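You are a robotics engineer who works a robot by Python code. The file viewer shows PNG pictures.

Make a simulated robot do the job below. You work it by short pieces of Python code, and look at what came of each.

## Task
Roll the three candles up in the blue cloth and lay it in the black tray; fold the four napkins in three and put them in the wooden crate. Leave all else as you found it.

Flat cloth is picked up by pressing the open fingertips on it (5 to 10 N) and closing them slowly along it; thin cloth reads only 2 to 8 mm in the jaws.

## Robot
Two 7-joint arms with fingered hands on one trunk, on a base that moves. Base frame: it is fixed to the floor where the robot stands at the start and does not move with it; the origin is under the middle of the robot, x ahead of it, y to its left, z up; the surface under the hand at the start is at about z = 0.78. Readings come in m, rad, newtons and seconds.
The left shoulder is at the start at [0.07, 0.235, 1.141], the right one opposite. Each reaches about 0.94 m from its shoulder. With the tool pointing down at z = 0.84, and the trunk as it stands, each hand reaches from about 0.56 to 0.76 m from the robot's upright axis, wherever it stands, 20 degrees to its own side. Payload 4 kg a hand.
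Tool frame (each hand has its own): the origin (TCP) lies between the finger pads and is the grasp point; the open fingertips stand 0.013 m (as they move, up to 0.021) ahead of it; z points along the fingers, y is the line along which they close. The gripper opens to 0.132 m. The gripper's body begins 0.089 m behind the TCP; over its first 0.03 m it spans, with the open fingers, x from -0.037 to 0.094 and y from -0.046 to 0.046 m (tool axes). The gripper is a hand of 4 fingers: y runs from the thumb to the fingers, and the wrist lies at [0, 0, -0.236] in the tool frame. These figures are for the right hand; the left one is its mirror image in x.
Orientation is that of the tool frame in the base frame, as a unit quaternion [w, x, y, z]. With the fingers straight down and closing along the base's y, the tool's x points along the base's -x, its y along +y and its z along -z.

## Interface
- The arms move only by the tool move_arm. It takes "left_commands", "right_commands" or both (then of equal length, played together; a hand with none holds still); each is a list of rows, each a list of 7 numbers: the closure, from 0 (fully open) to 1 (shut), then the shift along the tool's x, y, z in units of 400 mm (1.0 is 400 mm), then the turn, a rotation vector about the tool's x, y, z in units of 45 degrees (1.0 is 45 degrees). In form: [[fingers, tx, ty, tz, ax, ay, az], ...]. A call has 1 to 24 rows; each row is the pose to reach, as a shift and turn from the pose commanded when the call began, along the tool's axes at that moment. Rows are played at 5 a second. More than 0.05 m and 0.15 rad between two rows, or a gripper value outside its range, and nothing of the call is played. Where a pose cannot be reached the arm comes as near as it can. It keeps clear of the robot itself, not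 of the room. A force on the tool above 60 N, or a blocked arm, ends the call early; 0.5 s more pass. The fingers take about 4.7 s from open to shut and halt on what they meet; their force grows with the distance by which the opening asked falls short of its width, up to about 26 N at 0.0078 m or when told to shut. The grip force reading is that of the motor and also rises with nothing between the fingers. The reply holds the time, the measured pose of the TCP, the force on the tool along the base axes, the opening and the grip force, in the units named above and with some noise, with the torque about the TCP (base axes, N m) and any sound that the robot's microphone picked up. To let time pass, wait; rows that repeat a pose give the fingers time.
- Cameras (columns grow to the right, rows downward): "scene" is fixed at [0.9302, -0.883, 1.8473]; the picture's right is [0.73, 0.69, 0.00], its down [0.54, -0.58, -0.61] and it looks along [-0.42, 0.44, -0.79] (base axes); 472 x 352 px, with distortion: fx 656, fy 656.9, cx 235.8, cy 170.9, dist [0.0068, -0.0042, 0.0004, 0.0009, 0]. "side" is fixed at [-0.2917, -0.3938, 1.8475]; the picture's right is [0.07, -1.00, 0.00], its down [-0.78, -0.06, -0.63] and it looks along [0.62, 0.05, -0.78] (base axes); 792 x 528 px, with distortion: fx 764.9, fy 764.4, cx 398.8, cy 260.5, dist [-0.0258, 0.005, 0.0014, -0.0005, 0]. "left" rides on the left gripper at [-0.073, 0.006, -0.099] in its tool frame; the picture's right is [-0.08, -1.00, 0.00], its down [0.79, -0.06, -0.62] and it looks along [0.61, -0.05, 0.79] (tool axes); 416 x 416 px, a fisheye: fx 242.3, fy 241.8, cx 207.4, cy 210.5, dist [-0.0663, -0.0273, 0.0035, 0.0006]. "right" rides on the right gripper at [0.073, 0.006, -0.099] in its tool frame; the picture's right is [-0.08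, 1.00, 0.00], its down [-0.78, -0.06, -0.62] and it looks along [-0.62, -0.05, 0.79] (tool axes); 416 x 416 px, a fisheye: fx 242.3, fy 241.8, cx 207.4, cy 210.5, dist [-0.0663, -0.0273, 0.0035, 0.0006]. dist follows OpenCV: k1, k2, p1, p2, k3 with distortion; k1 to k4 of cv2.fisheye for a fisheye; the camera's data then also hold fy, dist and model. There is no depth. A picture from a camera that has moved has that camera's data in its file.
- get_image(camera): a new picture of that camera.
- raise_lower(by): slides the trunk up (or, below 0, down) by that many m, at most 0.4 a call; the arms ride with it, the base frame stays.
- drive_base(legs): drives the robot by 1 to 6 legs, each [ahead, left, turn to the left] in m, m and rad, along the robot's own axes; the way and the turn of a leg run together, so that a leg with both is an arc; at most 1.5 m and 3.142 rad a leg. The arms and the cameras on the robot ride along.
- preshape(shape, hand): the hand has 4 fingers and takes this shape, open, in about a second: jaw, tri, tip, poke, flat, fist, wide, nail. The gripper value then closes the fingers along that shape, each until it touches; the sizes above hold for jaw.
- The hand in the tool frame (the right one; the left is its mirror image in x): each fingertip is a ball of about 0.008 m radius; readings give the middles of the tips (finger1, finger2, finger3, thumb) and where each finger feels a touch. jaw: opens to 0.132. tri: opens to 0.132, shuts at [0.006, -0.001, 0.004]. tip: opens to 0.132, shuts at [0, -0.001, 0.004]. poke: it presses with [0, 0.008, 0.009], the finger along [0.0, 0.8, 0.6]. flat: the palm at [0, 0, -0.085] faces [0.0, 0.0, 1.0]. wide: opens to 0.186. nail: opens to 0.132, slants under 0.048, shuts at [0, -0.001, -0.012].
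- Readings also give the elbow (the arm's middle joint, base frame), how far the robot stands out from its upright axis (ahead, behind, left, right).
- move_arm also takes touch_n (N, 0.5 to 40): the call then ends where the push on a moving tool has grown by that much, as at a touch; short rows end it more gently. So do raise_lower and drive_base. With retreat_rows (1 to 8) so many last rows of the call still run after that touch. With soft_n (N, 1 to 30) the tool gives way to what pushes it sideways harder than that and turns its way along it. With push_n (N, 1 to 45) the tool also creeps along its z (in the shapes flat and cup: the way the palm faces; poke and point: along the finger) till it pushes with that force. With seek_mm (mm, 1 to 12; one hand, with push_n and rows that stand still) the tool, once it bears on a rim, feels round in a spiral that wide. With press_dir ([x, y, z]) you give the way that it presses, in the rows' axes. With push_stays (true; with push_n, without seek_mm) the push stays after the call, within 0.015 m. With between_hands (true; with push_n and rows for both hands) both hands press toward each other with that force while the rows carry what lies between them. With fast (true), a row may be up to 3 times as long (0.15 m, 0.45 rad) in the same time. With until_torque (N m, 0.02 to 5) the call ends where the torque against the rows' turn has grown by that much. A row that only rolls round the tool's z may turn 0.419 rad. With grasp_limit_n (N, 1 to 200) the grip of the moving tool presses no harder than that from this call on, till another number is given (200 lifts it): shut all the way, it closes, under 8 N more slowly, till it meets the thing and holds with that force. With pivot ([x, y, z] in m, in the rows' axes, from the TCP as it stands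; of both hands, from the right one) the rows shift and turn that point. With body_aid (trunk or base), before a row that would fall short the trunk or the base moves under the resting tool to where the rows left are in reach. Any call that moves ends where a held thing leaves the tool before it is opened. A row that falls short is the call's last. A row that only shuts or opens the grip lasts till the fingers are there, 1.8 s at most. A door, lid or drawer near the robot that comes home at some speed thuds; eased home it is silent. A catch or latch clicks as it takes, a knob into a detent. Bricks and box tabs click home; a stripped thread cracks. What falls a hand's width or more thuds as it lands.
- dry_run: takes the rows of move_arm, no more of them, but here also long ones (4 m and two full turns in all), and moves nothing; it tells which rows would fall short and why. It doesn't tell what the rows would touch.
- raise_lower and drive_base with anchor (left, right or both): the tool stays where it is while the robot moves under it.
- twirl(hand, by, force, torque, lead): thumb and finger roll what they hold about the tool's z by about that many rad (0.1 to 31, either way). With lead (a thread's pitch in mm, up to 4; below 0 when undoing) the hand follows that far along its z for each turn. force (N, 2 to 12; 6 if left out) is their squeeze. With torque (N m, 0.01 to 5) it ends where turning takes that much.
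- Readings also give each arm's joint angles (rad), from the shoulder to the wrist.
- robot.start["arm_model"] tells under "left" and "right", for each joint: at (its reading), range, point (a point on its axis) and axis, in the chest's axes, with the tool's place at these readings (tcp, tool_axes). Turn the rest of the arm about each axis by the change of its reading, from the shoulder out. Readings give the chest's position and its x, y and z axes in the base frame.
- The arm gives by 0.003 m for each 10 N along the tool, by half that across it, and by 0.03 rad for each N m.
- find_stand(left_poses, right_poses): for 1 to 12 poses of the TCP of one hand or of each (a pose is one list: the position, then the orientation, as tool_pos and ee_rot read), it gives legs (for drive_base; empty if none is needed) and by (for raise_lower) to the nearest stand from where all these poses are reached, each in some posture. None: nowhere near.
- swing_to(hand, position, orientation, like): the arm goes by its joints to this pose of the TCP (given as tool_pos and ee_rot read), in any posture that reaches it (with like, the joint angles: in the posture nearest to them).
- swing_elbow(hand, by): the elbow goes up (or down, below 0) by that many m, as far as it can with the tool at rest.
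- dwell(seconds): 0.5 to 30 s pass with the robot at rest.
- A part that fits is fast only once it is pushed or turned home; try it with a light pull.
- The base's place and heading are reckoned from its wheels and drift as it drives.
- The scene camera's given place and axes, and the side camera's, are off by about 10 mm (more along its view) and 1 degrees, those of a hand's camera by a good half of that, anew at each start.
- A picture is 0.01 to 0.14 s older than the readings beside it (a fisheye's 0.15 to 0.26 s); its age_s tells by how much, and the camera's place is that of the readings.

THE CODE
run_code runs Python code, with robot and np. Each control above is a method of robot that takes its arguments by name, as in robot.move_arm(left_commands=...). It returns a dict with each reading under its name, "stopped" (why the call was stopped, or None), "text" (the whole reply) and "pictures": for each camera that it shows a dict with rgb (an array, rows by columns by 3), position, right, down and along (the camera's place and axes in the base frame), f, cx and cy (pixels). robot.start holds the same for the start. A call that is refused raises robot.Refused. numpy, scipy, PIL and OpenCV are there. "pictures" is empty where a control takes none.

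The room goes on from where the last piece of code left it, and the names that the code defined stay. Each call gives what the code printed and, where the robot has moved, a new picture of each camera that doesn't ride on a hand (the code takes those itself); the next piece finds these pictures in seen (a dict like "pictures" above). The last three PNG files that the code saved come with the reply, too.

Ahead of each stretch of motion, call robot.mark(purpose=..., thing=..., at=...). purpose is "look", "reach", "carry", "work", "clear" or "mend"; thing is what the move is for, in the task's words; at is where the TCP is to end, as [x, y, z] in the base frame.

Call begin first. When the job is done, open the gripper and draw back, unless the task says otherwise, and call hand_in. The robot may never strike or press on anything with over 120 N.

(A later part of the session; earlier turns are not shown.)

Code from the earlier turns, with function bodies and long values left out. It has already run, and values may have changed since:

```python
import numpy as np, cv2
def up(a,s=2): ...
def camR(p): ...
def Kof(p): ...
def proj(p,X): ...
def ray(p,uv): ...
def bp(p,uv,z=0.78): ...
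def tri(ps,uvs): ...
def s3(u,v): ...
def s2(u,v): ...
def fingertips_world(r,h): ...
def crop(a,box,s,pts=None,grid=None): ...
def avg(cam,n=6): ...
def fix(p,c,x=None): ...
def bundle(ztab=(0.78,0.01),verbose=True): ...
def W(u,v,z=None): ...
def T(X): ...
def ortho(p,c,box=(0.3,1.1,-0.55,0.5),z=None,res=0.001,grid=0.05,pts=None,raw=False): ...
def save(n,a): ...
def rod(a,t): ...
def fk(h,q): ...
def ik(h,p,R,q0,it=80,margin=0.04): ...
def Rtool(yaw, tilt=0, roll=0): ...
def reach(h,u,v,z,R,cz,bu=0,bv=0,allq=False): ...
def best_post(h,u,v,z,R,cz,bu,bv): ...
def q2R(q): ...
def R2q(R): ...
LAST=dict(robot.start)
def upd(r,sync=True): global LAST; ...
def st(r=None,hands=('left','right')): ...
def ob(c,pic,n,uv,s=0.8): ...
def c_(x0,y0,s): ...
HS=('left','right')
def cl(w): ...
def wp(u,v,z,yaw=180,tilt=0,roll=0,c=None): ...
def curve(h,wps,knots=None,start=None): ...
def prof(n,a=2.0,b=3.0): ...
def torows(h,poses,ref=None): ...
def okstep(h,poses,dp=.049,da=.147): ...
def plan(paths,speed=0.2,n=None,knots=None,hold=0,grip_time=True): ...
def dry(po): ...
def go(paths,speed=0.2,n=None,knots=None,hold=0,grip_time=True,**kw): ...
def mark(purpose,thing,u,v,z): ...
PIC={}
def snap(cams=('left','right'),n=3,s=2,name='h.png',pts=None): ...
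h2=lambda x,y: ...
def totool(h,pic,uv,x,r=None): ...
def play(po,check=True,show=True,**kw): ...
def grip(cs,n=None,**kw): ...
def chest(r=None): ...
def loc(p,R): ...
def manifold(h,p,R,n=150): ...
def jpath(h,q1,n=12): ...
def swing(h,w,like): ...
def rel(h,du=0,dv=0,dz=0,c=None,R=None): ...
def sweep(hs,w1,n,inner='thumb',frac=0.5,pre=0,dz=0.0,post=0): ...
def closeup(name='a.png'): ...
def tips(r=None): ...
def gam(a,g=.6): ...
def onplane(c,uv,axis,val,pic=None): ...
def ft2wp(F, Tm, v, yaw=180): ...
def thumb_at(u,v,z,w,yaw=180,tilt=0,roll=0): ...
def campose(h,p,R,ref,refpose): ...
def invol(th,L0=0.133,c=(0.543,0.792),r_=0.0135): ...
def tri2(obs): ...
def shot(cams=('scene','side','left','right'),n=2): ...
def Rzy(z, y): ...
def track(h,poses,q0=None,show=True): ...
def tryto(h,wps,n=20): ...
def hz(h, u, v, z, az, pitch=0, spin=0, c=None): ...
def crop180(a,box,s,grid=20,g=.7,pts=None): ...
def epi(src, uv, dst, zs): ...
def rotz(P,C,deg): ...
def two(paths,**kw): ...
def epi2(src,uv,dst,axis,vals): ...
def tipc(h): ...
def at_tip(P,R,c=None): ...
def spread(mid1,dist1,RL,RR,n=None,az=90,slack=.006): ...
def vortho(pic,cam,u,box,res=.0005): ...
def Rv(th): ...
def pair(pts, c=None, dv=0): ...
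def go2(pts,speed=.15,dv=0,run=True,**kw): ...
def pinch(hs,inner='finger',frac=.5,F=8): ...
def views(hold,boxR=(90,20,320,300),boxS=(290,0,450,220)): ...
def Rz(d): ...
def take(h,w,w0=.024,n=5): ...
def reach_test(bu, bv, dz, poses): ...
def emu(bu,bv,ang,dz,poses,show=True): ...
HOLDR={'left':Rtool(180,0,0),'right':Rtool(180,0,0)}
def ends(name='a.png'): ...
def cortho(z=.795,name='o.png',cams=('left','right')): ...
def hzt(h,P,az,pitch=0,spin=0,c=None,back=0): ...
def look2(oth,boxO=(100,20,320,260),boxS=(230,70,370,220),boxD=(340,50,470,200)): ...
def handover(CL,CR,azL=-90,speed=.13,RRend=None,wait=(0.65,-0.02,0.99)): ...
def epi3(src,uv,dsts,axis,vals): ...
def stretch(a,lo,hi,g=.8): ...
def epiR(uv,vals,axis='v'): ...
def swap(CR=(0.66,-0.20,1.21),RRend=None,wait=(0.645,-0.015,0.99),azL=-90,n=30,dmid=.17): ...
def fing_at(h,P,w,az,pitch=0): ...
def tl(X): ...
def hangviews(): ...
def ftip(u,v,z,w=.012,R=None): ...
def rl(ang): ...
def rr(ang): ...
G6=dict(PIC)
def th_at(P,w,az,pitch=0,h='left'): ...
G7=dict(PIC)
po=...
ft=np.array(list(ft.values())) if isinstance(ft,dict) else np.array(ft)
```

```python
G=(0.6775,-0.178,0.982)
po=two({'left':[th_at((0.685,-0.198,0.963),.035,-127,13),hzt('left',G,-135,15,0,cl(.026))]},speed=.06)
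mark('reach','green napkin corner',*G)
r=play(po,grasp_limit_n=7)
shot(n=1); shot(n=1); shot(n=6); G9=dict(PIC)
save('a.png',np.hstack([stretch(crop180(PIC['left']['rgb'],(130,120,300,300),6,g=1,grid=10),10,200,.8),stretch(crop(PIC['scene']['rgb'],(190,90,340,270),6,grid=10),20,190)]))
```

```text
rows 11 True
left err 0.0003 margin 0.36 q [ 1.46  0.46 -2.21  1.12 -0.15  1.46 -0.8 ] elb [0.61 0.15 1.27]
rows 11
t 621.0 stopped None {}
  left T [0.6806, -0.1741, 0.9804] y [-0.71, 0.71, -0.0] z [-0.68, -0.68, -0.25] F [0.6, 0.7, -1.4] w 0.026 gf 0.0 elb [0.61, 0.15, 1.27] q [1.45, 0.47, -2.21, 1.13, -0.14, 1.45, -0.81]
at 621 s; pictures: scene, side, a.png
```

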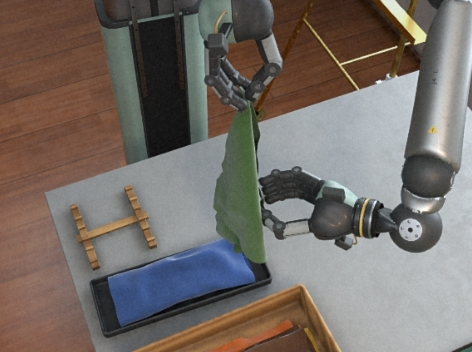

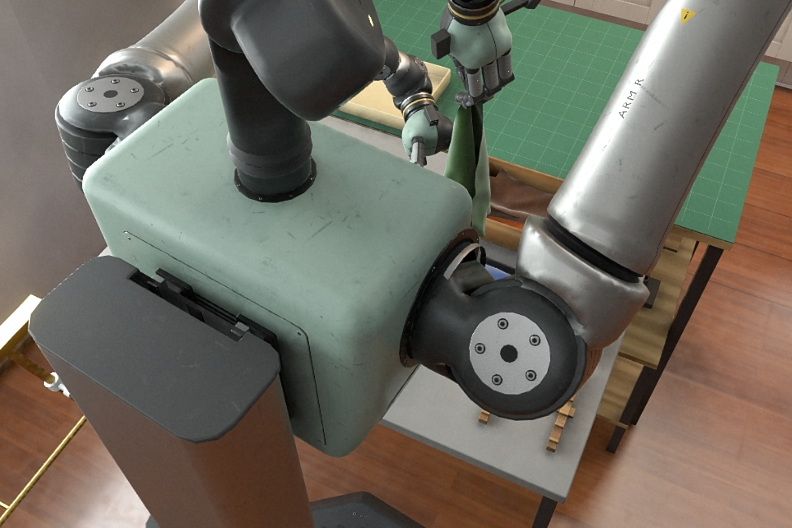

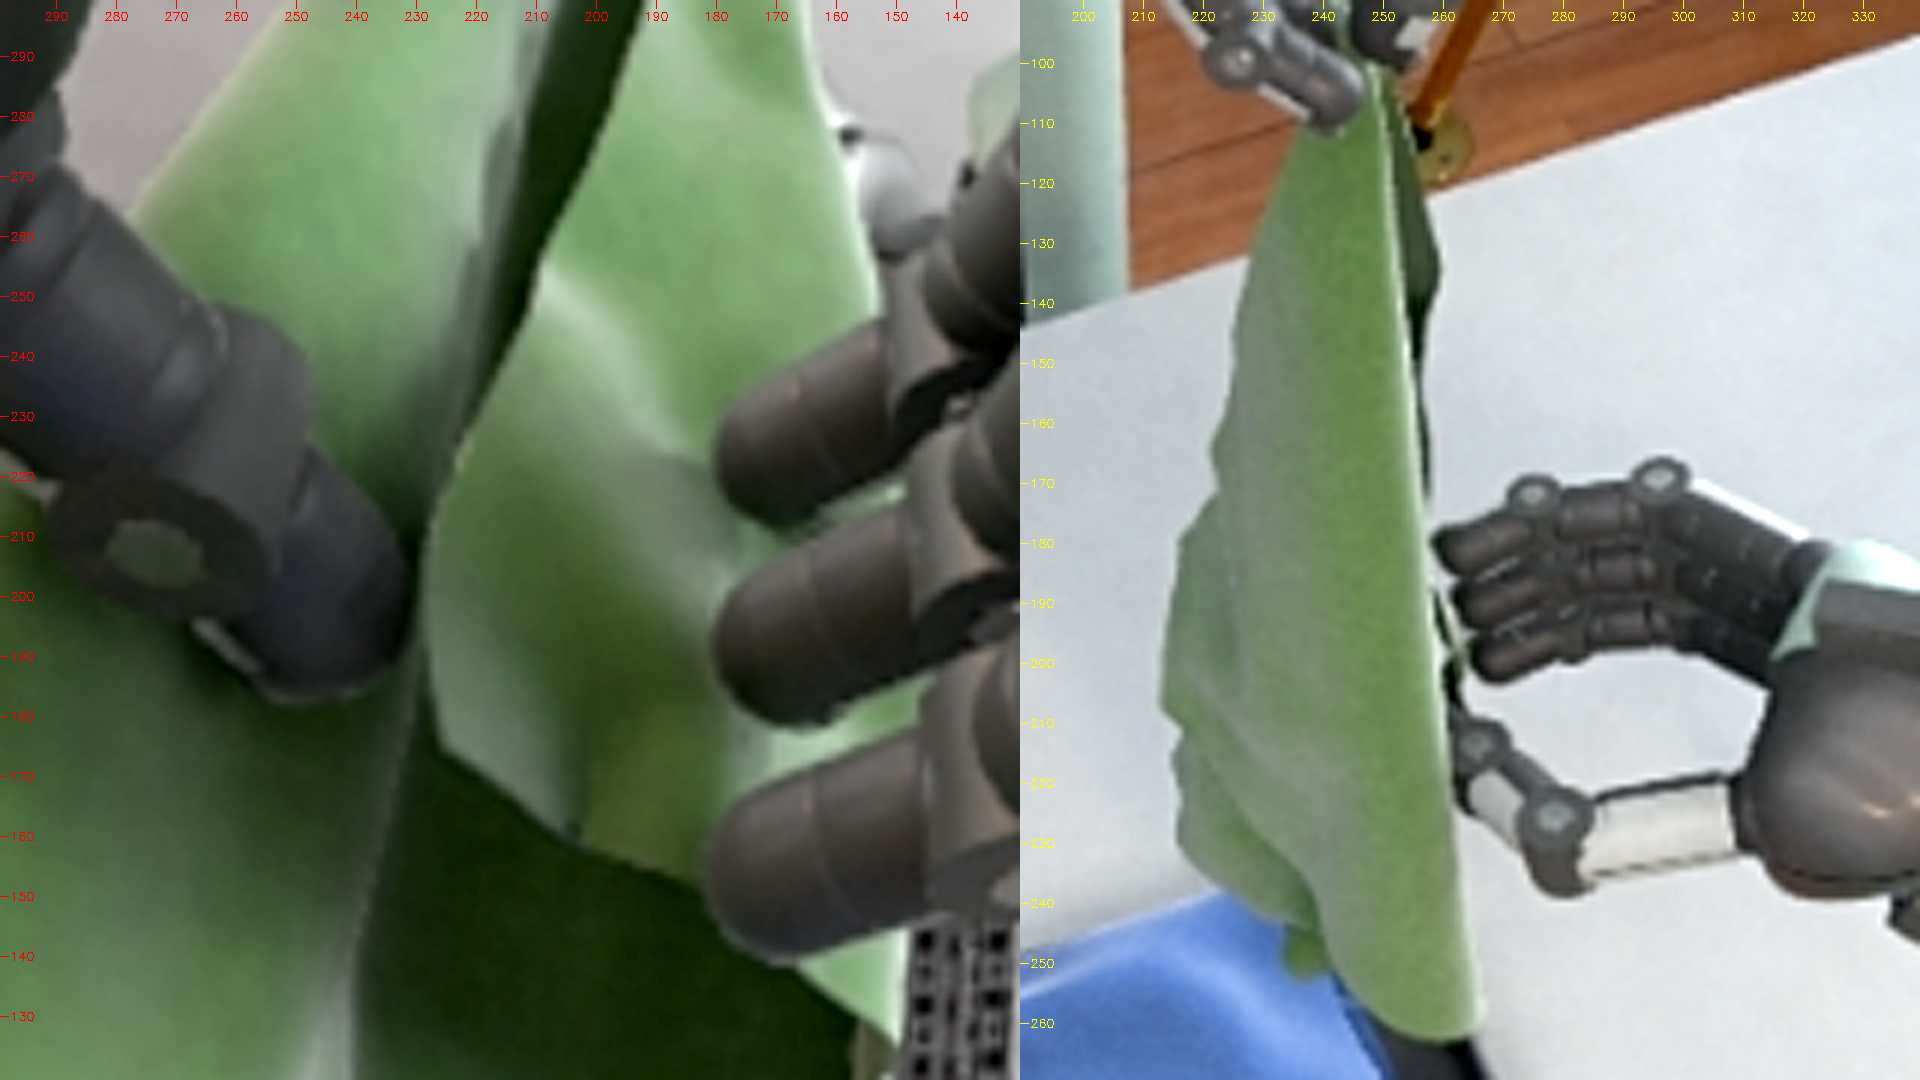

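```python
print('A',tri2([(PIC['left'],'left',(226,175)),(PIC['scene'],'scene',(264,208))]))
for a in ((226,175),(203,158),(229,205),(210,252)): print(a); epi2('left',a,('scene',),'v',(-0.17,-0.175,-0.18,-0.185,-0.19))
ft=fingertips_world(LAST,'left'); ft=np.array(list(ft.values())) if isinstance(ft,dict) else np.array(ft)
print(T(ft).round(4))
shot(('scene',),n=12)
save('a.png',stretch(crop(PIC['scene']['rgb'],(240,165,300,230),16,grid=5),10,190))
```

```text
A (array([ 0.6848, -0.1785,  0.9683]), [0.0032, 0.0032])
(226, 175)
   [0.695, -0.17, 0.963] d 0.261 {'scene': [271.0, 215.0]}
   [0.691, -0.175, 0.965] d 0.258 {'scene': [267.0, 213.0]}
   [0.687, -0.18, 0.966] d 0.256 {'scene': [263.0, 212.0]}
   [0.683, -0.185, 0.968] d 0.253 {'scene': [259.0, 210.0]}
   [0.679, -0.19, 0.97] d 0.251 {'scene': [255.0, 209.0]}
(203, 158)
   [0.679, -0.17, 0.958] d 0.264 {'scene': [266.0, 209.0]}
   [0.675, -0.175, 0.959] d 0.262 {'scene': [262.0, 207.0]}
   [0.67, -0.18, 0.961] d 0.260 {'scene': [258.0, 206.0]}
   [0.665, -0.185, 0.962] d 0.258 {'scene': [254.0, 204.0]}
   [0.66, -0.19, 0.963] d 0.257 {'scene': [250.0, 202.0]}
(229, 205)
   [0.699, -0.17, 0.977] d 0.248 {'scene': [272.0, 212.0]}
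   [0.695, -0.175, 0.979] d 0.244 {'scene': [268.0, 210.0]}
   [0.691, -0.18, 0.982] d 0.241 {'scene': [265.0, 209.0]}
   [0.687, -0.185, 0.984] d 0.238 {'scene': [261.0, 207.0]}
   [0.684, -0.19, 0.987] d 0.235 {'scene': [257.0, 205.0]}
(210, 252)
   [0.69, -0.17, 1.008] d 0.216 {'scene': [271.0, 196.0]}
   [0.686, -0.175, 1.012] d 0.211 {'scene': [267.0, 194.0]}
   [0.681, -0.18, 1.016] d 0.206 {'scene': [263.0, 191.0]}
   [0.677, -0.185, 1.021] d 0.200 {'scene': [259.0, 188.0]}
   [0.673, -0.19, 1.025] d 0.196 {'scene': [255.0, 186.0]}
[[ 0.6657 -0.1581  0.9573]
 [ 0.6625 -0.1623  0.9784]
 [ 0.658  -0.167   1.0019]
 [ 0.6941 -0.1931  0.979 ]]
at 621 s; pictures: a.png
```

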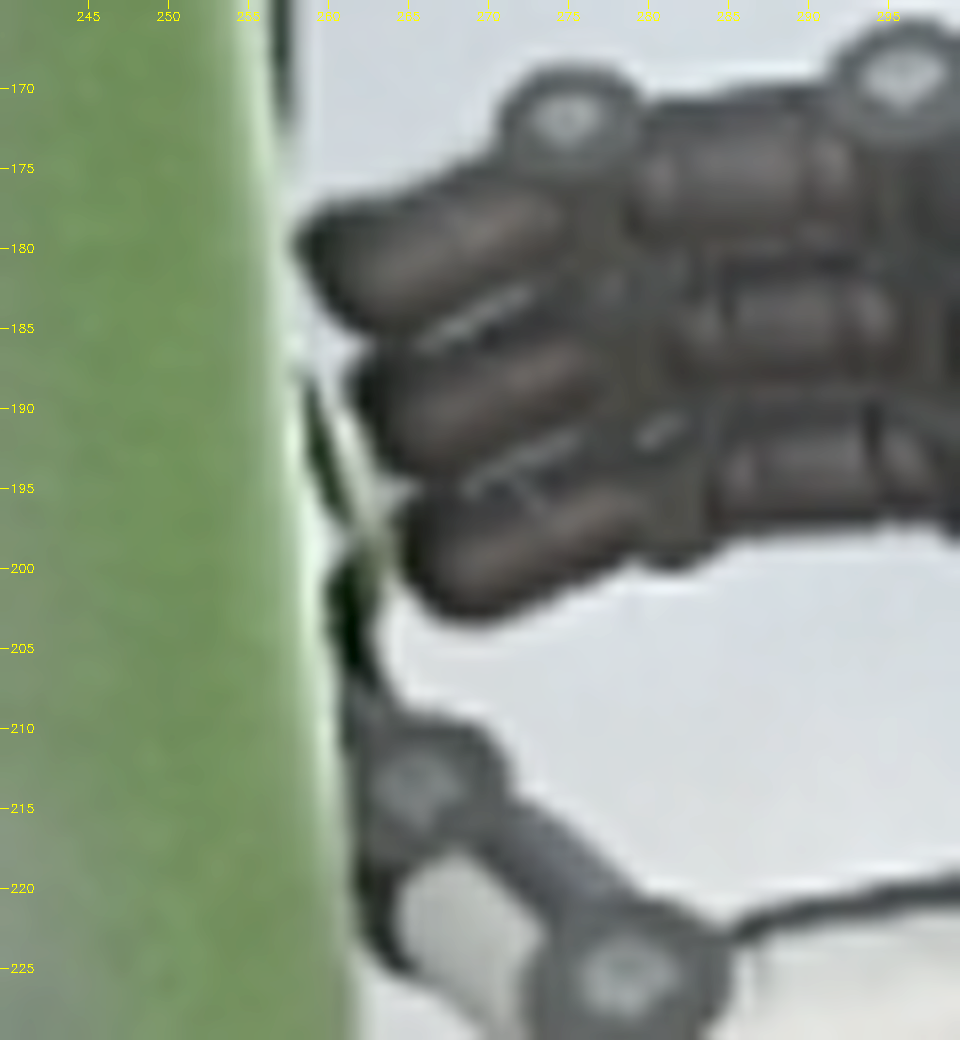

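```python
G=(0.6735,-0.183,0.981)
r=take('left',hzt('left',G,-135,15,0),w0=.023,n=3)
shot(n=1); shot(n=1); shot(n=4)
save('a.png',np.hstack([stretch(crop180(PIC['left']['rgb'],(130,120,300,300),6,g=1,grid=10),10,200,.8),stretch(crop(PIC['scene']['rgb'],(190,90,340,270),6,grid=10),20,190)]))
```

```text
rows 8
t 623.4 stopped None {}
  left T [0.6766, -0.1793, 0.9798] y [-0.71, 0.71, -0.0] z [-0.68, -0.69, -0.25] F [0.7, 0.7, -1.3] w 0.0074 gf 6.5 elb [0.61, 0.15, 1.27] q [1.45, 0.47, -2.2, 1.15, -0.14, 1.44, -0.8]
at 624 s; pictures: scene, side, a.png
```

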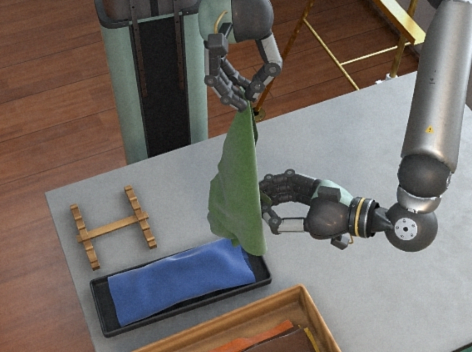

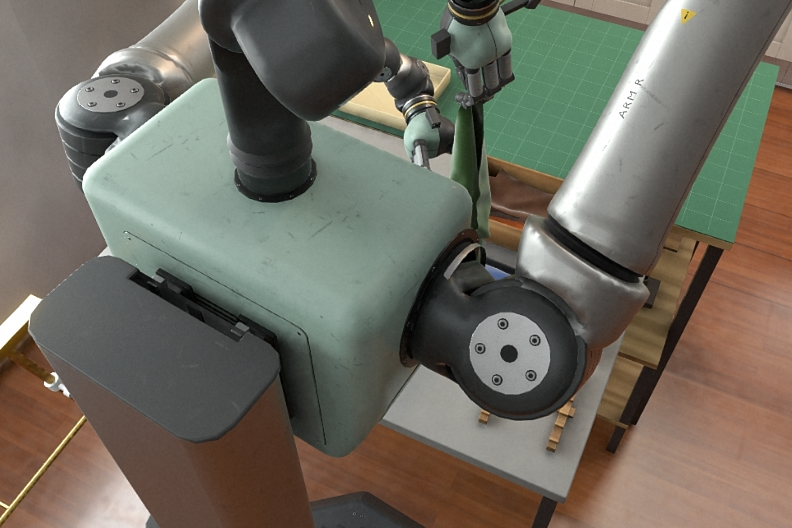

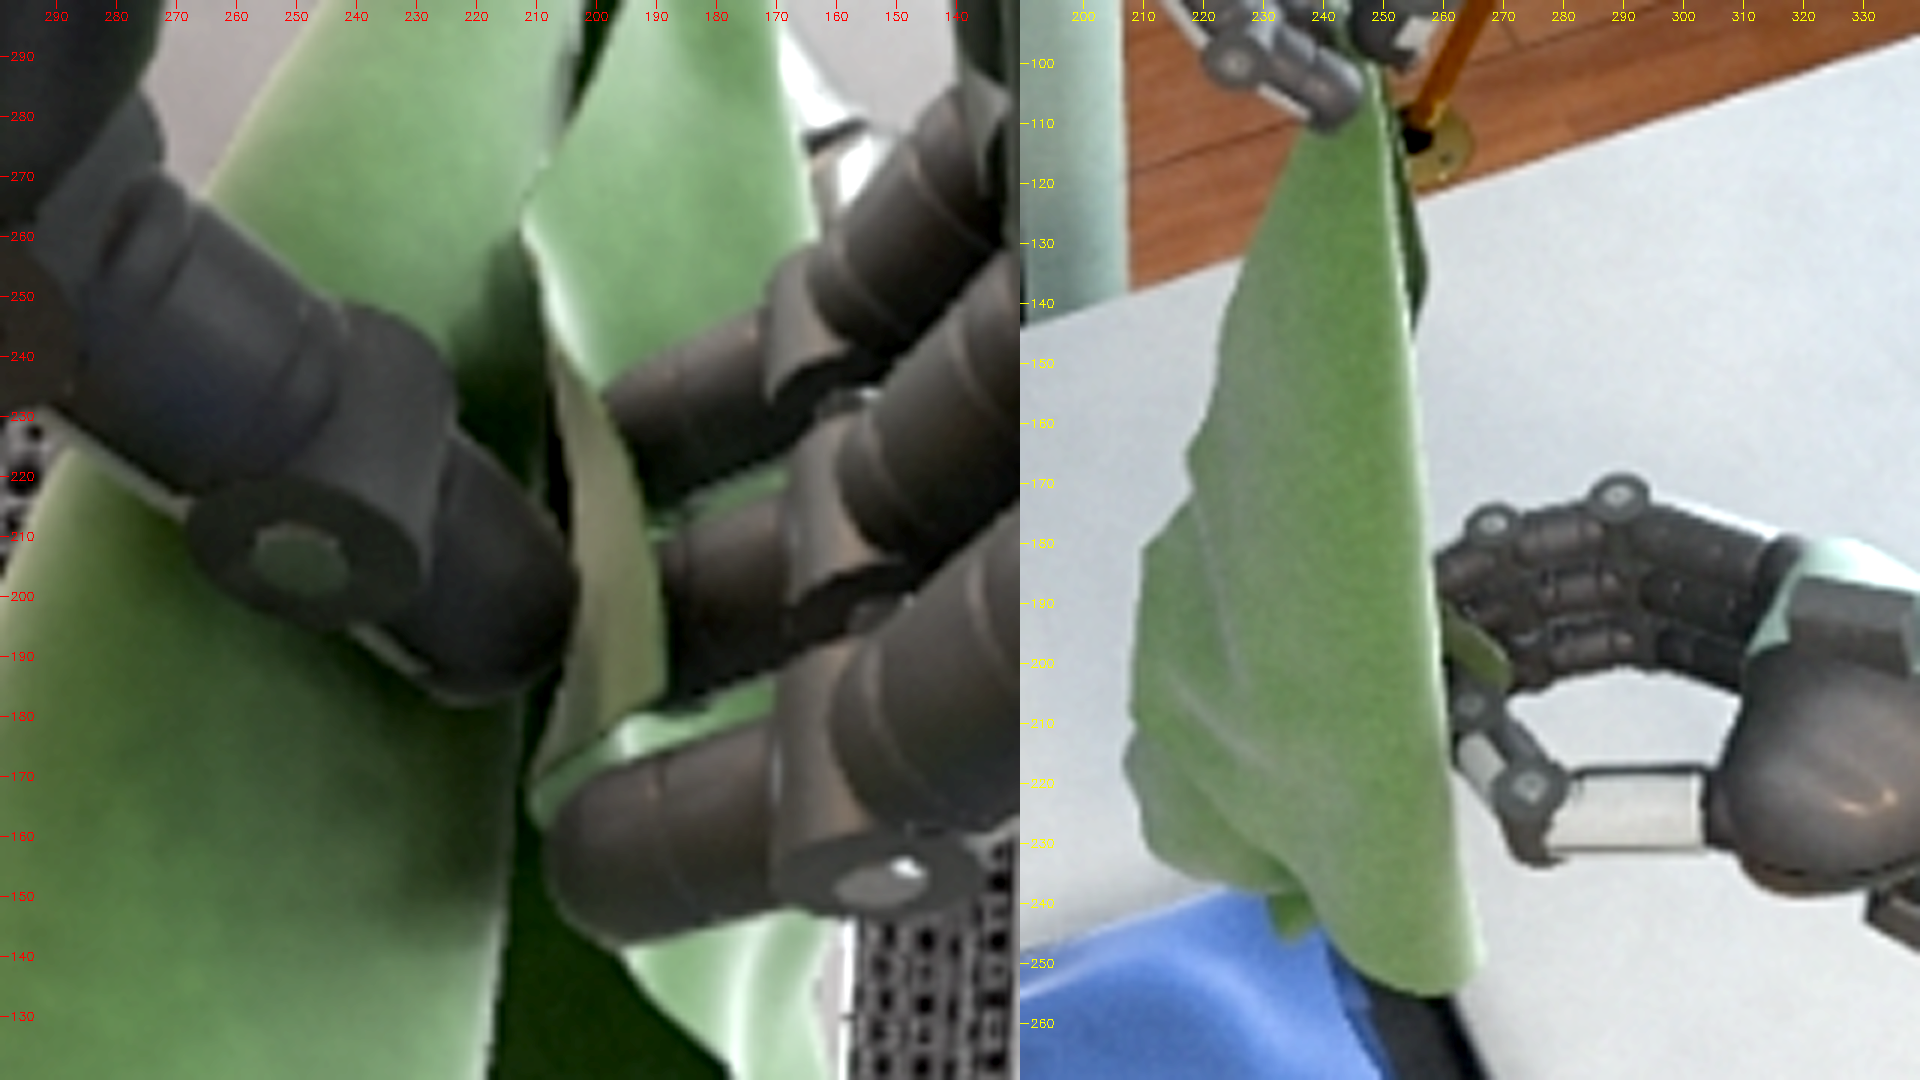

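```python
print(np.linalg.norm(tipc('left')-tipc('right')))
RR=Rv(14)@Rtool(180)
po=spread((0.755,-0.303,1.16),0.236,RR,RR,n=22)
print(len(po['left']),dry(po)); [track(h,po[h]) for h in po]
print([(T(a[0]).round(2).tolist(),T(b[0]).round(2).tolist()) for a,b in list(zip(po['left'],po['right']))[::4]])
```

```text
0.23500478718528256
22 True
left err 0.0002 margin 0.27 q [ 2.37  0.17 -2.21  1.75 -0.99  0.44  0.06] elb [0.54 0.06 1.56]
right err 0.0003 margin 0.3 q [ 2.26  0.56 -2.13  1.77 -1.17  0.32 -0.5 ] elb [ 0.46 -0.6   1.51]
[([0.68, -0.18, 0.98], [0.66, -0.21, 1.22]), ([0.69, -0.17, 1.01], [0.68, -0.26, 1.22]), ([0.71, -0.16, 1.04], [0.7, -0.31, 1.22]), ([0.72, -0.16, 1.08], [0.72, -0.36, 1.2]), ([0.74, -0.17, 1.12], [0.74, -0.39, 1.19]), ([0.75, -0.18, 1.16], [0.75, -0.42, 1.17])]
at 624 s; pictures: scene, side
```

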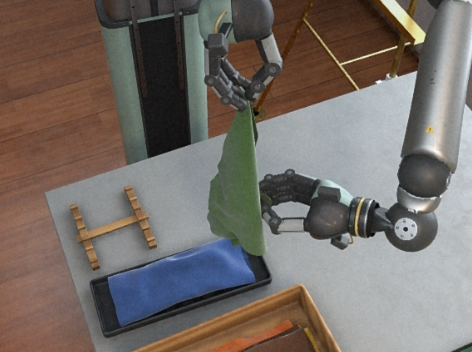

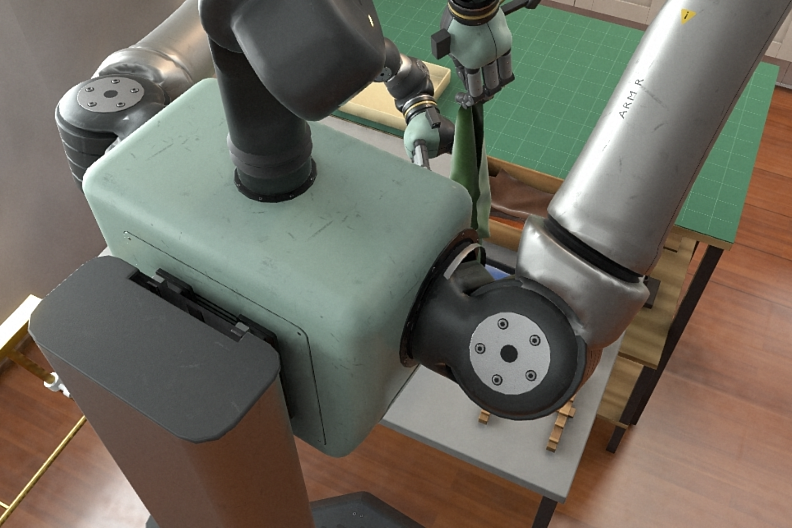

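```python
mark('carry','green napkin',0.755,-0.185,1.165)
r=play(po,grasp_limit_n=7)
hangviews()
```

```text
rows 22
t 629.4 stopped None {}
  left T [0.7538, -0.185, 1.1623] y [-0.97, 0.0, -0.23] z [0.23, -0.0, -0.97] F [-0.4, 0.4, -0.4] w 0.0053 gf 7.1 elb [0.55, 0.07, 1.55] q [2.32, 0.21, -2.13, 1.75, -1.08, 0.41, 0.03]
  right T [0.7537, -0.4205, 1.1656] y [-0.97, -0.0, -0.24] z [0.24, -0.01, -0.97] F [0.4, 0.1, 0.6] w 0.0003 gf 7.0 elb [0.46, -0.6, 1.51] q [2.27, 0.54, -2.13, 1.77, -1.18, 0.33, -0.49]
at 629 s; pictures: scene, side, a.png, b.png
```

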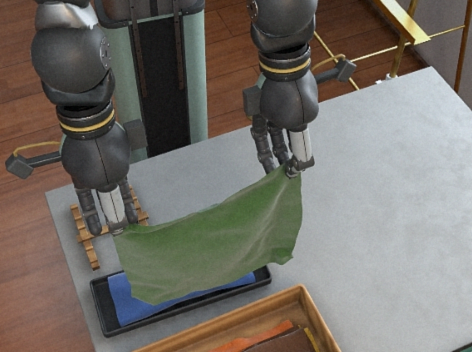

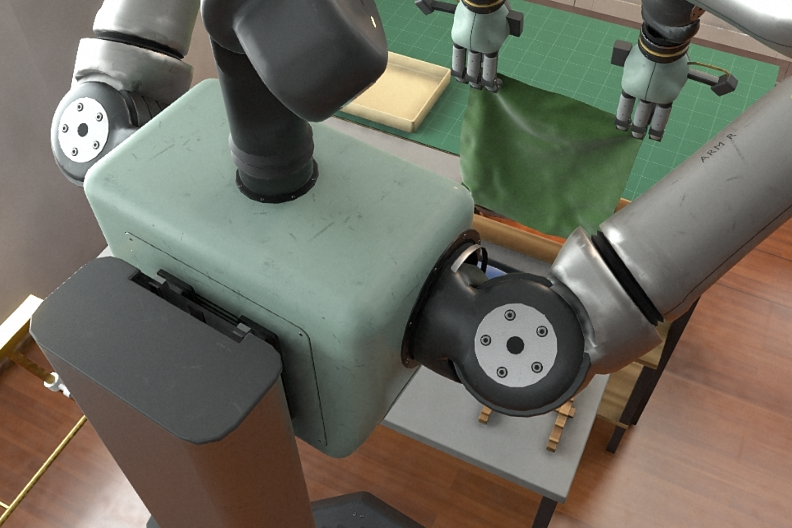

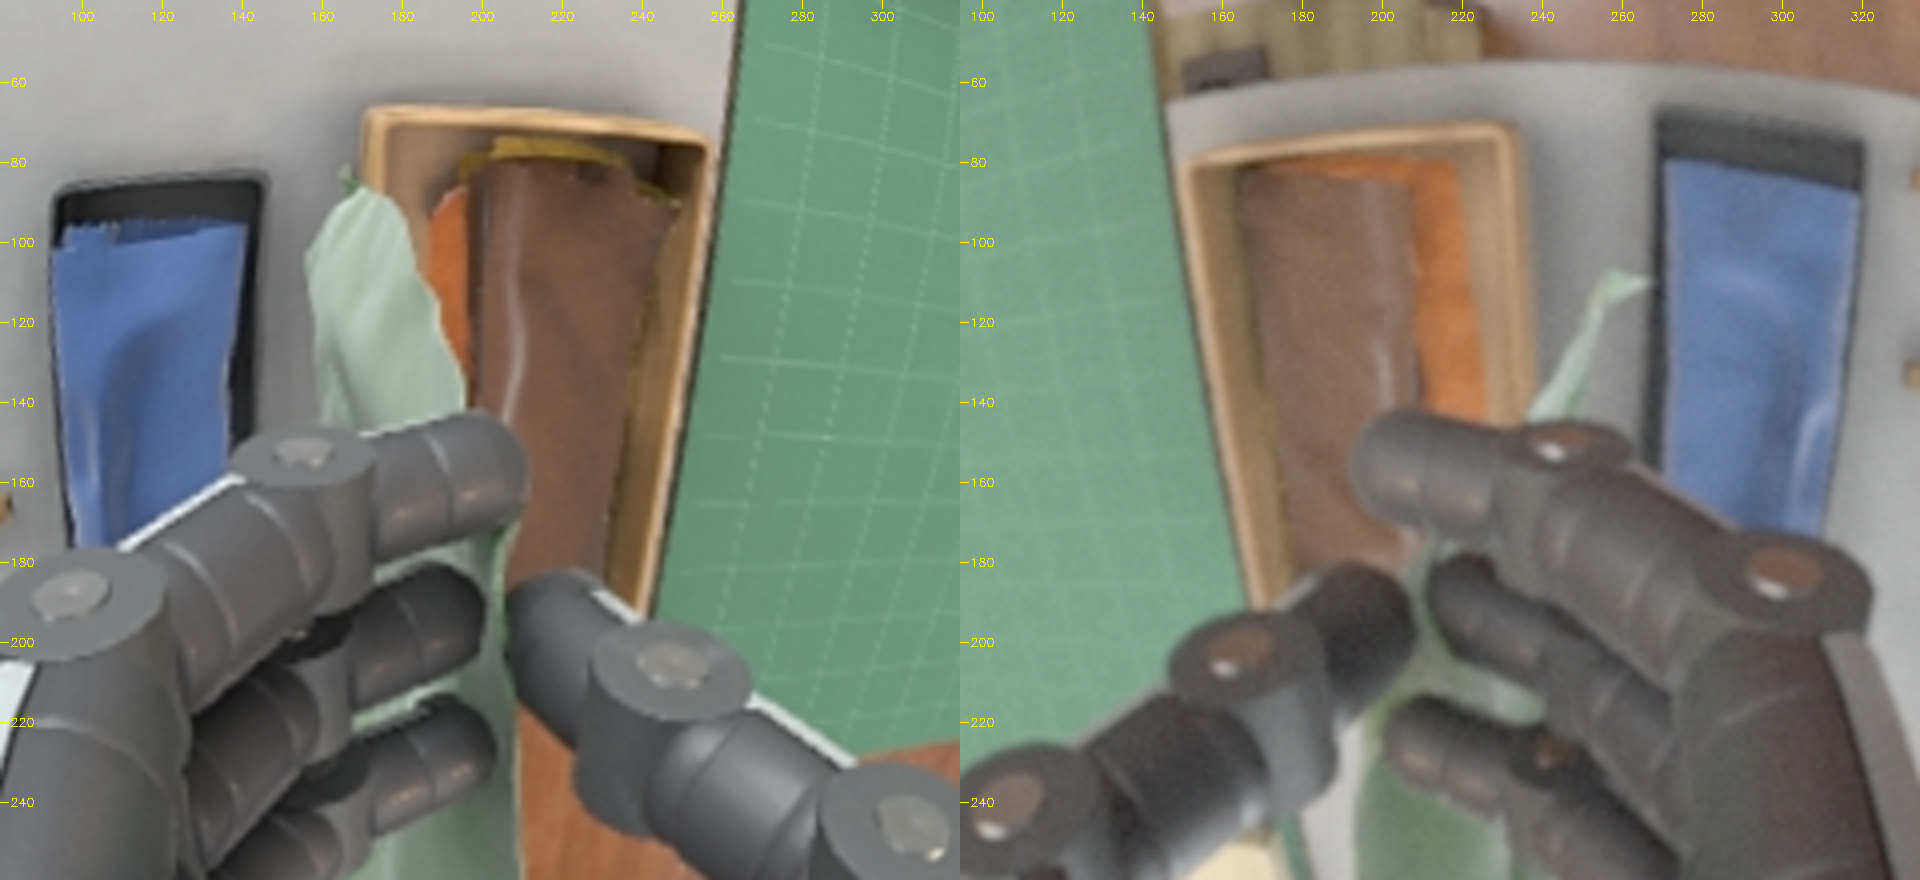

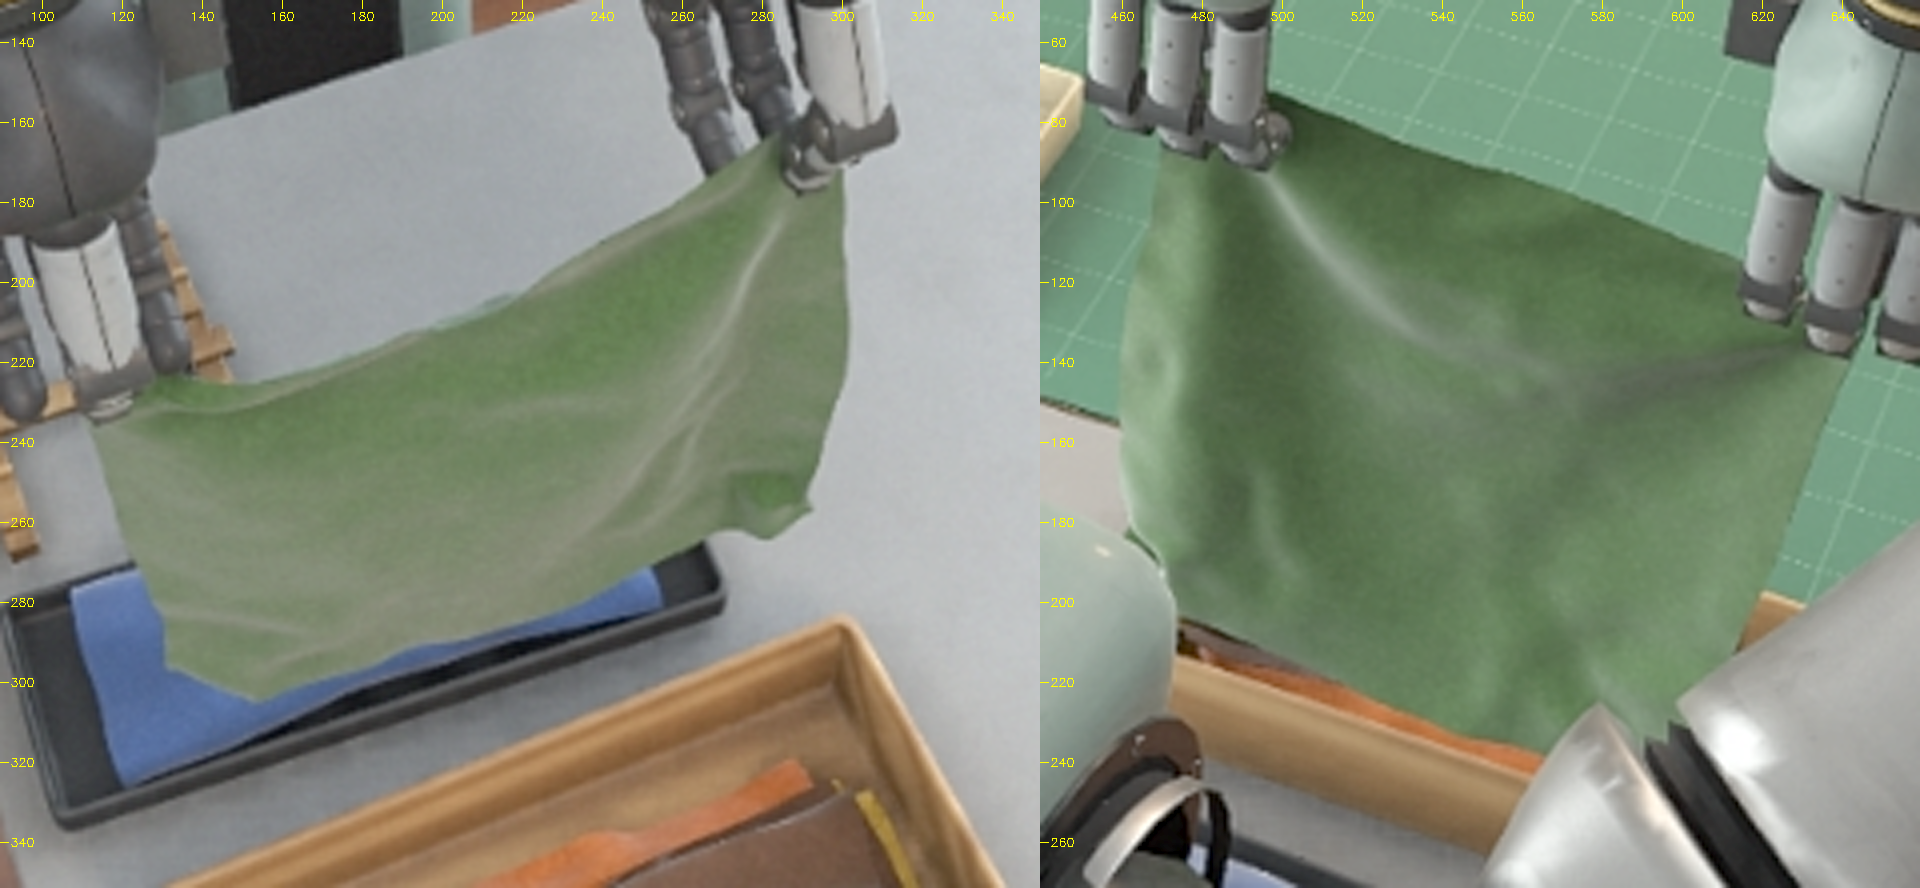

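```python
print('BL',tri2([(PIC['left'],'left',(165,81)),(PIC['scene'],'scene',(292,257))]),tri2([(PIC['side'],'side',(461,183)),(PIC['scene'],'scene',(292,257))]))
print('BR',tri2([(PIC['right'],'right',(267,110)),(PIC['scene'],'scene',(131-1,296+5))]),tri2([(PIC['right'],'right',(257,107)),(PIC['scene'],'scene',(154-1,305+5))]))
for s in ((540,233),(500,213),(480,204),(565,239)):
    print(s,[ (onplane('side',np.array([s],float),'u',u)[0].round(3).tolist(),proj(fix(PIC['scene'],'scene'),np.array([W(*onplane('side',np.array([s],float),'u',u)[0])]))[0].round(0).tolist()) for u in (0.74,0.755,0.77)])
save('a.png',np.hstack([gam(vortho(PIC[c],c,0.755,(-0.48,-0.12,0.86,1.20)),.7) for c in ('scene','side')]))
```

```text
BL (array([ 0.7509, -0.1545,  0.9076]), [0.0005, 0.0005]) (array([ 0.7591, -0.1586,  0.9247]), [0.001, 0.001])
BR (array([ 0.7241, -0.4159,  0.9141]), [0.0063, 0.0063]) (array([ 0.737 , -0.3973,  0.8711]), [0.0069, 0.0069])
(540, 233) [([0.74, -0.313, 0.893], [199.0, 289.0]), ([0.755, -0.31, 0.877], [205.0, 301.0]), ([0.77, -0.307, 0.86], [210.0, 313.0])]
(500, 213) [([0.74, -0.239, 0.907], [242.0, 269.0]), ([0.755, -0.235, 0.891], [247.0, 281.0]), ([0.77, -0.231, 0.874], [253.0, 293.0])]
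(480, 204) [([0.74, -0.202, 0.912], [263.0, 260.0]), ([0.755, -0.197, 0.895], [269.0, 272.0]), ([0.77, -0.193, 0.879], [275.0, 283.0])]
(565, 239) [([0.74, -0.355, 0.9], [174.0, 297.0]), ([0.755, -0.353, 0.884], [179.0, 309.0]), ([0.77, -0.351, 0.867], [184.0, 321.0])]
at 629 s; pictures: a.png
```

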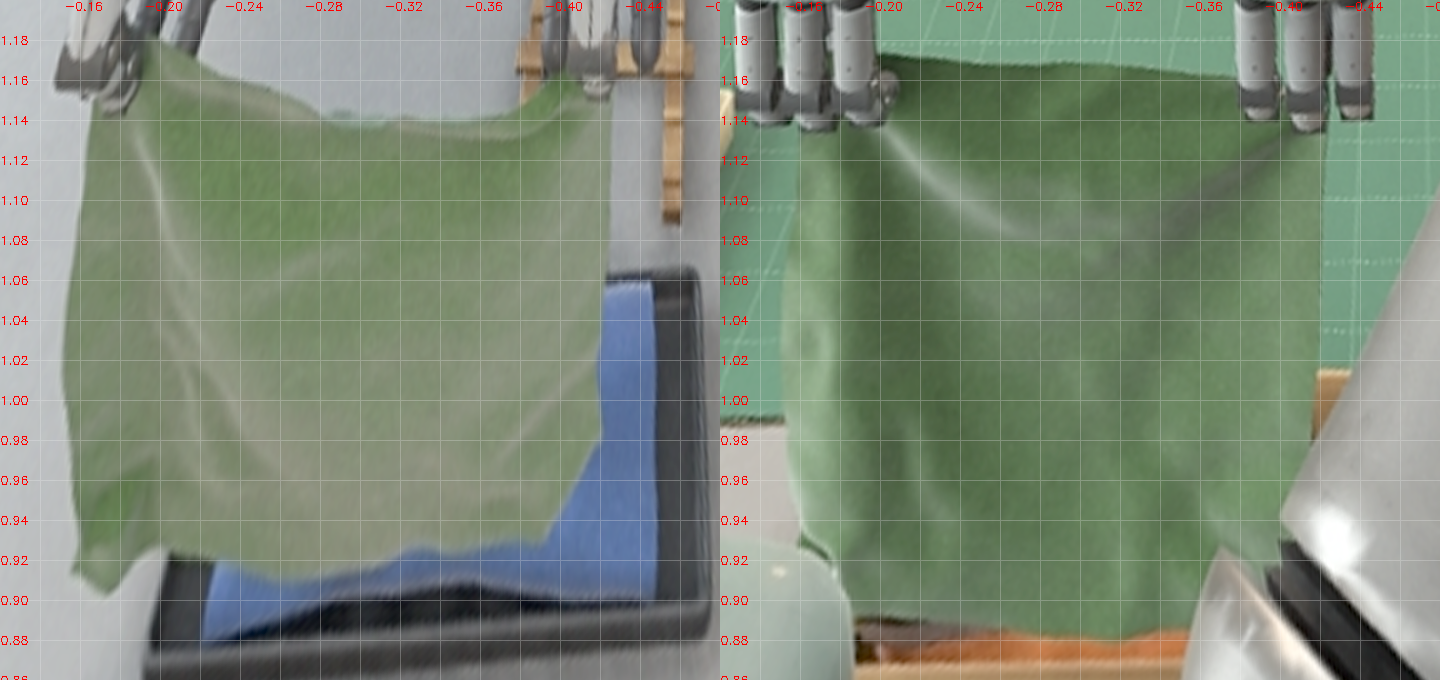

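```python
SP={'left':-0.196,'right':-0.436}; print({h:np.abs(HOLDR[h]-Rtool(180)).max().round(3) for h in HS})
mark('carry','green napkin',0.83,-0.196,1.095)
r=go2([(0.797,1.158,16),(0.826,1.132,18),(0.831,1.092,18)],speed=.09,grasp_limit_n=7)
shot(n=1); shot(n=1); shot(n=3)
save('a.png',np.hstack([gam(crop(PIC['left']['rgb'],(100,50,260,230),5,grid=10),.8),gam(crop(PIC['right']['rgb'],(150,50,310,230),5,grid=10),.6)]))
save('b.png',np.hstack([gam(crop(PIC['scene']['rgb'],(100,190,340,352),4,grid=20),.75),gam(crop(PIC['side']['rgb'],(440,100,660,262),4,grid=20),.7)]))
```

```text
{'left': np.float64(0.0), 'right': np.float64(0.0)}
rows 9
t 631.7 stopped None {}
  left T [0.8291, -0.1966, 1.0939] y [-0.95, 0.0, -0.31] z [0.31, -0.0, -0.95] F [-0.7, 0.3, -0.4] w 0.0053 gf 7.4 elb [0.59, 0.04, 1.49] q [2.12, 0.14, -2.2, 1.53, -1.02, 0.25, -0.09]
  right T [0.829, -0.4355, 1.0972] y [-0.95, -0.0, -0.31] z [0.31, -0.01, -0.95] F [0.6, 0.0, 0.5] w 0.0003 gf 6.5 elb [0.5, -0.59, 1.47] q [2.1, 0.47, -2.21, 1.56, -1.01, 0.21, -0.59]
at 632 s; pictures: scene, side, a.png, b.png
```

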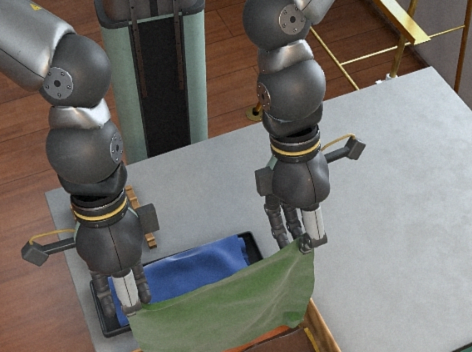

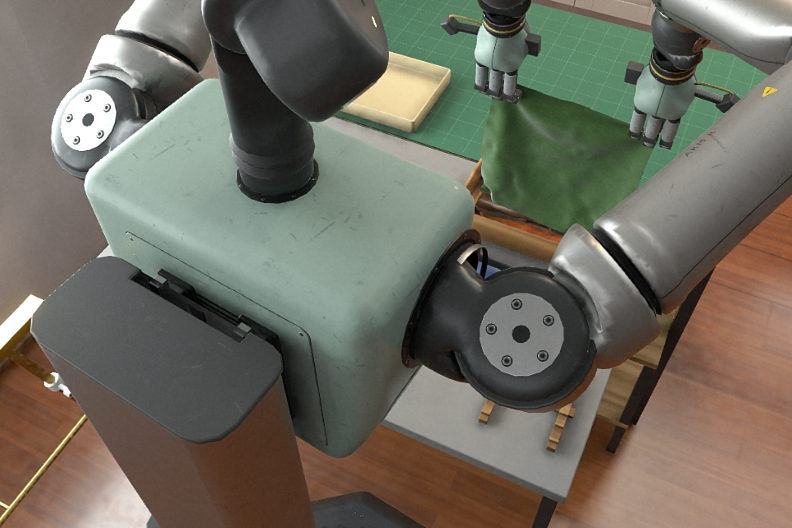

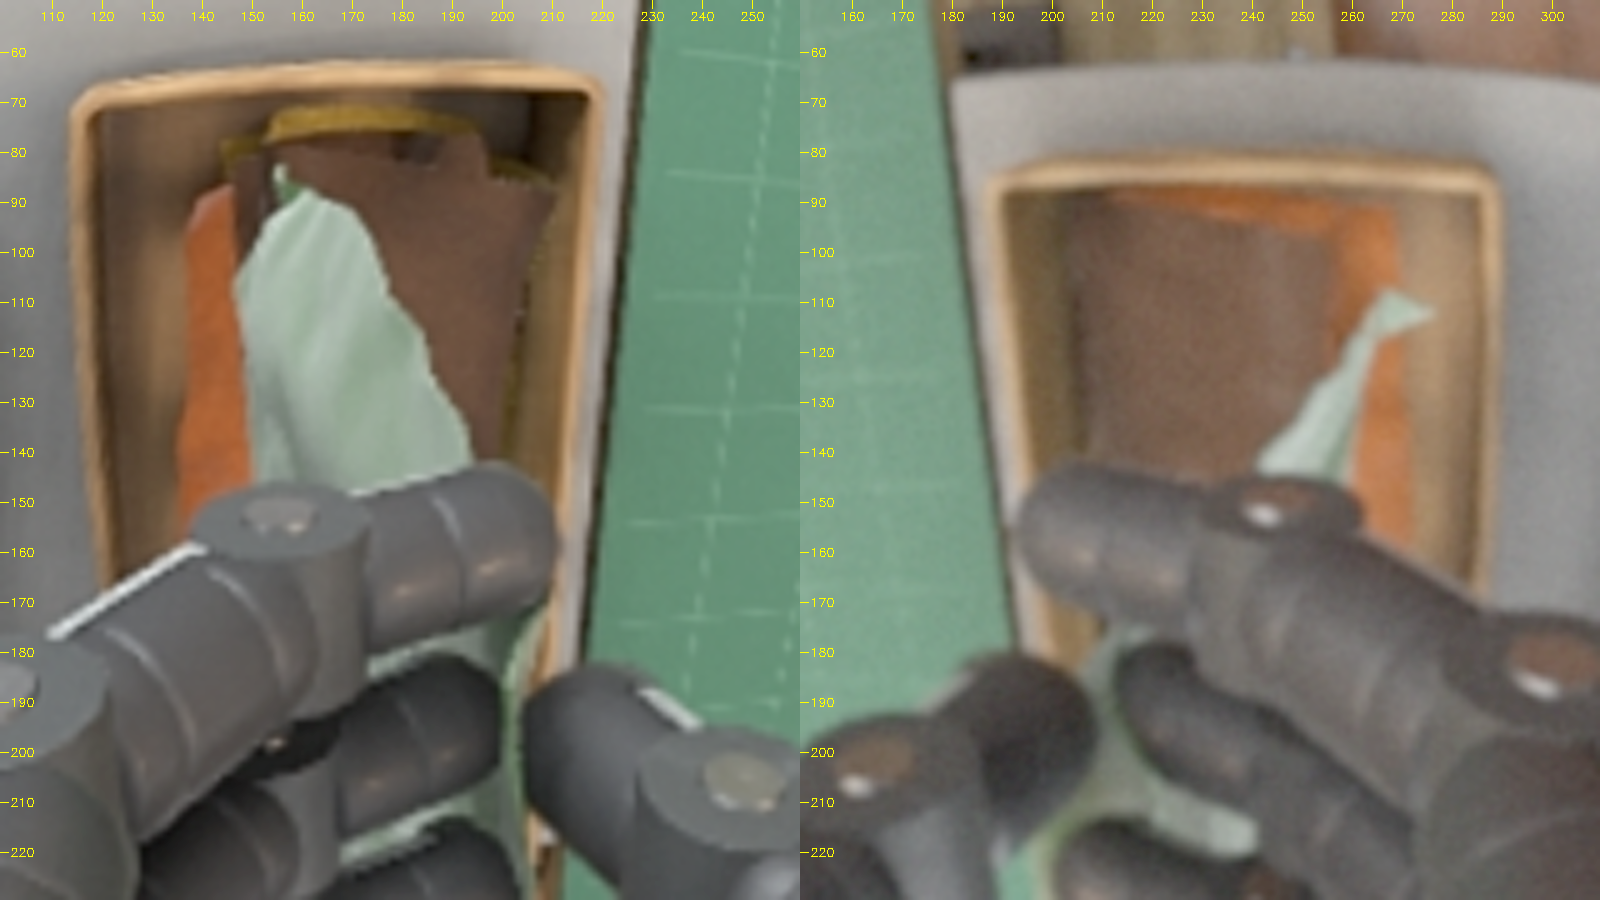

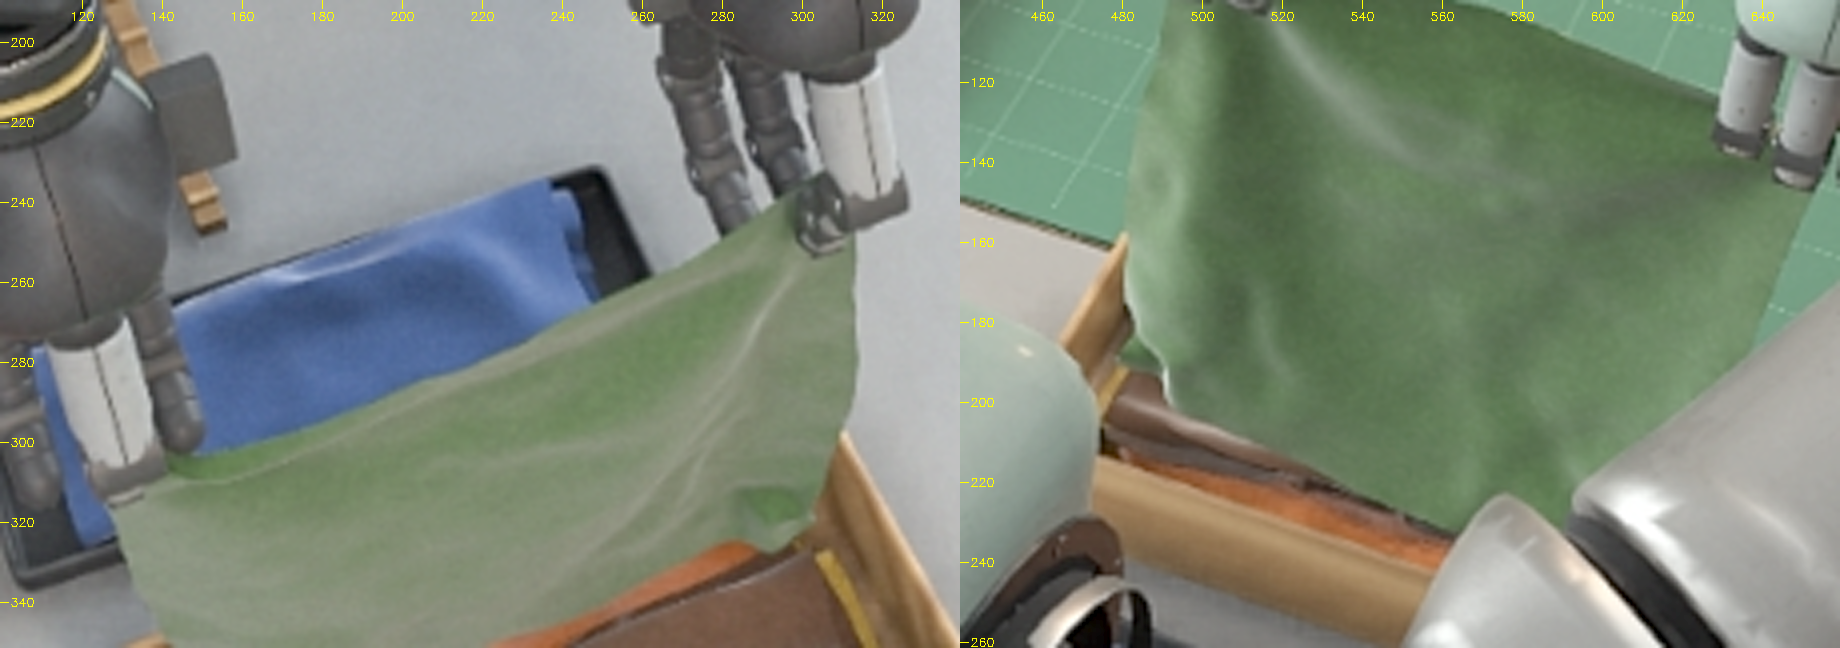

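```python
mark('work','green napkin',0.904,-0.196,1.0)
r=go2([(0.839,1.064,18),(0.872,1.029,18),(0.904,0.996,18)],speed=.08,grasp_limit_n=7)
shot(n=1); shot(n=1); shot(n=3)
cortho(.818,'a.png')
save('b.png',np.hstack([gam(crop(PIC['scene']['rgb'],(100,190,340,352),4,grid=20),.75),gam(crop(PIC['side']['rgb'],(440,100,660,262),4,grid=20),.7)]))
```

```text
rows 10
t 634.9 stopped None {}
  left T [0.9023, -0.1968, 0.9972] y [-0.95, 0.01, -0.31] z [0.31, 0.0, -0.95] F [-0.3, 0.7, -0.1] w 0.0053 gf 6.8 elb [0.62, 0.0, 1.39] q [1.82, 0.05, -2.22, 1.12, -0.98, 0.19, -0.32]
  right T [0.9022, -0.4365, 1.0008] y [-0.95, 0.0, -0.3] z [0.3, -0.01, -0.95] F [0.6, 0.0, 0.6] w 0.0003 gf 6.7 elb [0.55, -0.54, 1.38] q [1.8, 0.32, -2.16, 1.14, -0.95, 0.19, -0.78]
at 635 s; pictures: scene, side, a.png, b.png
```

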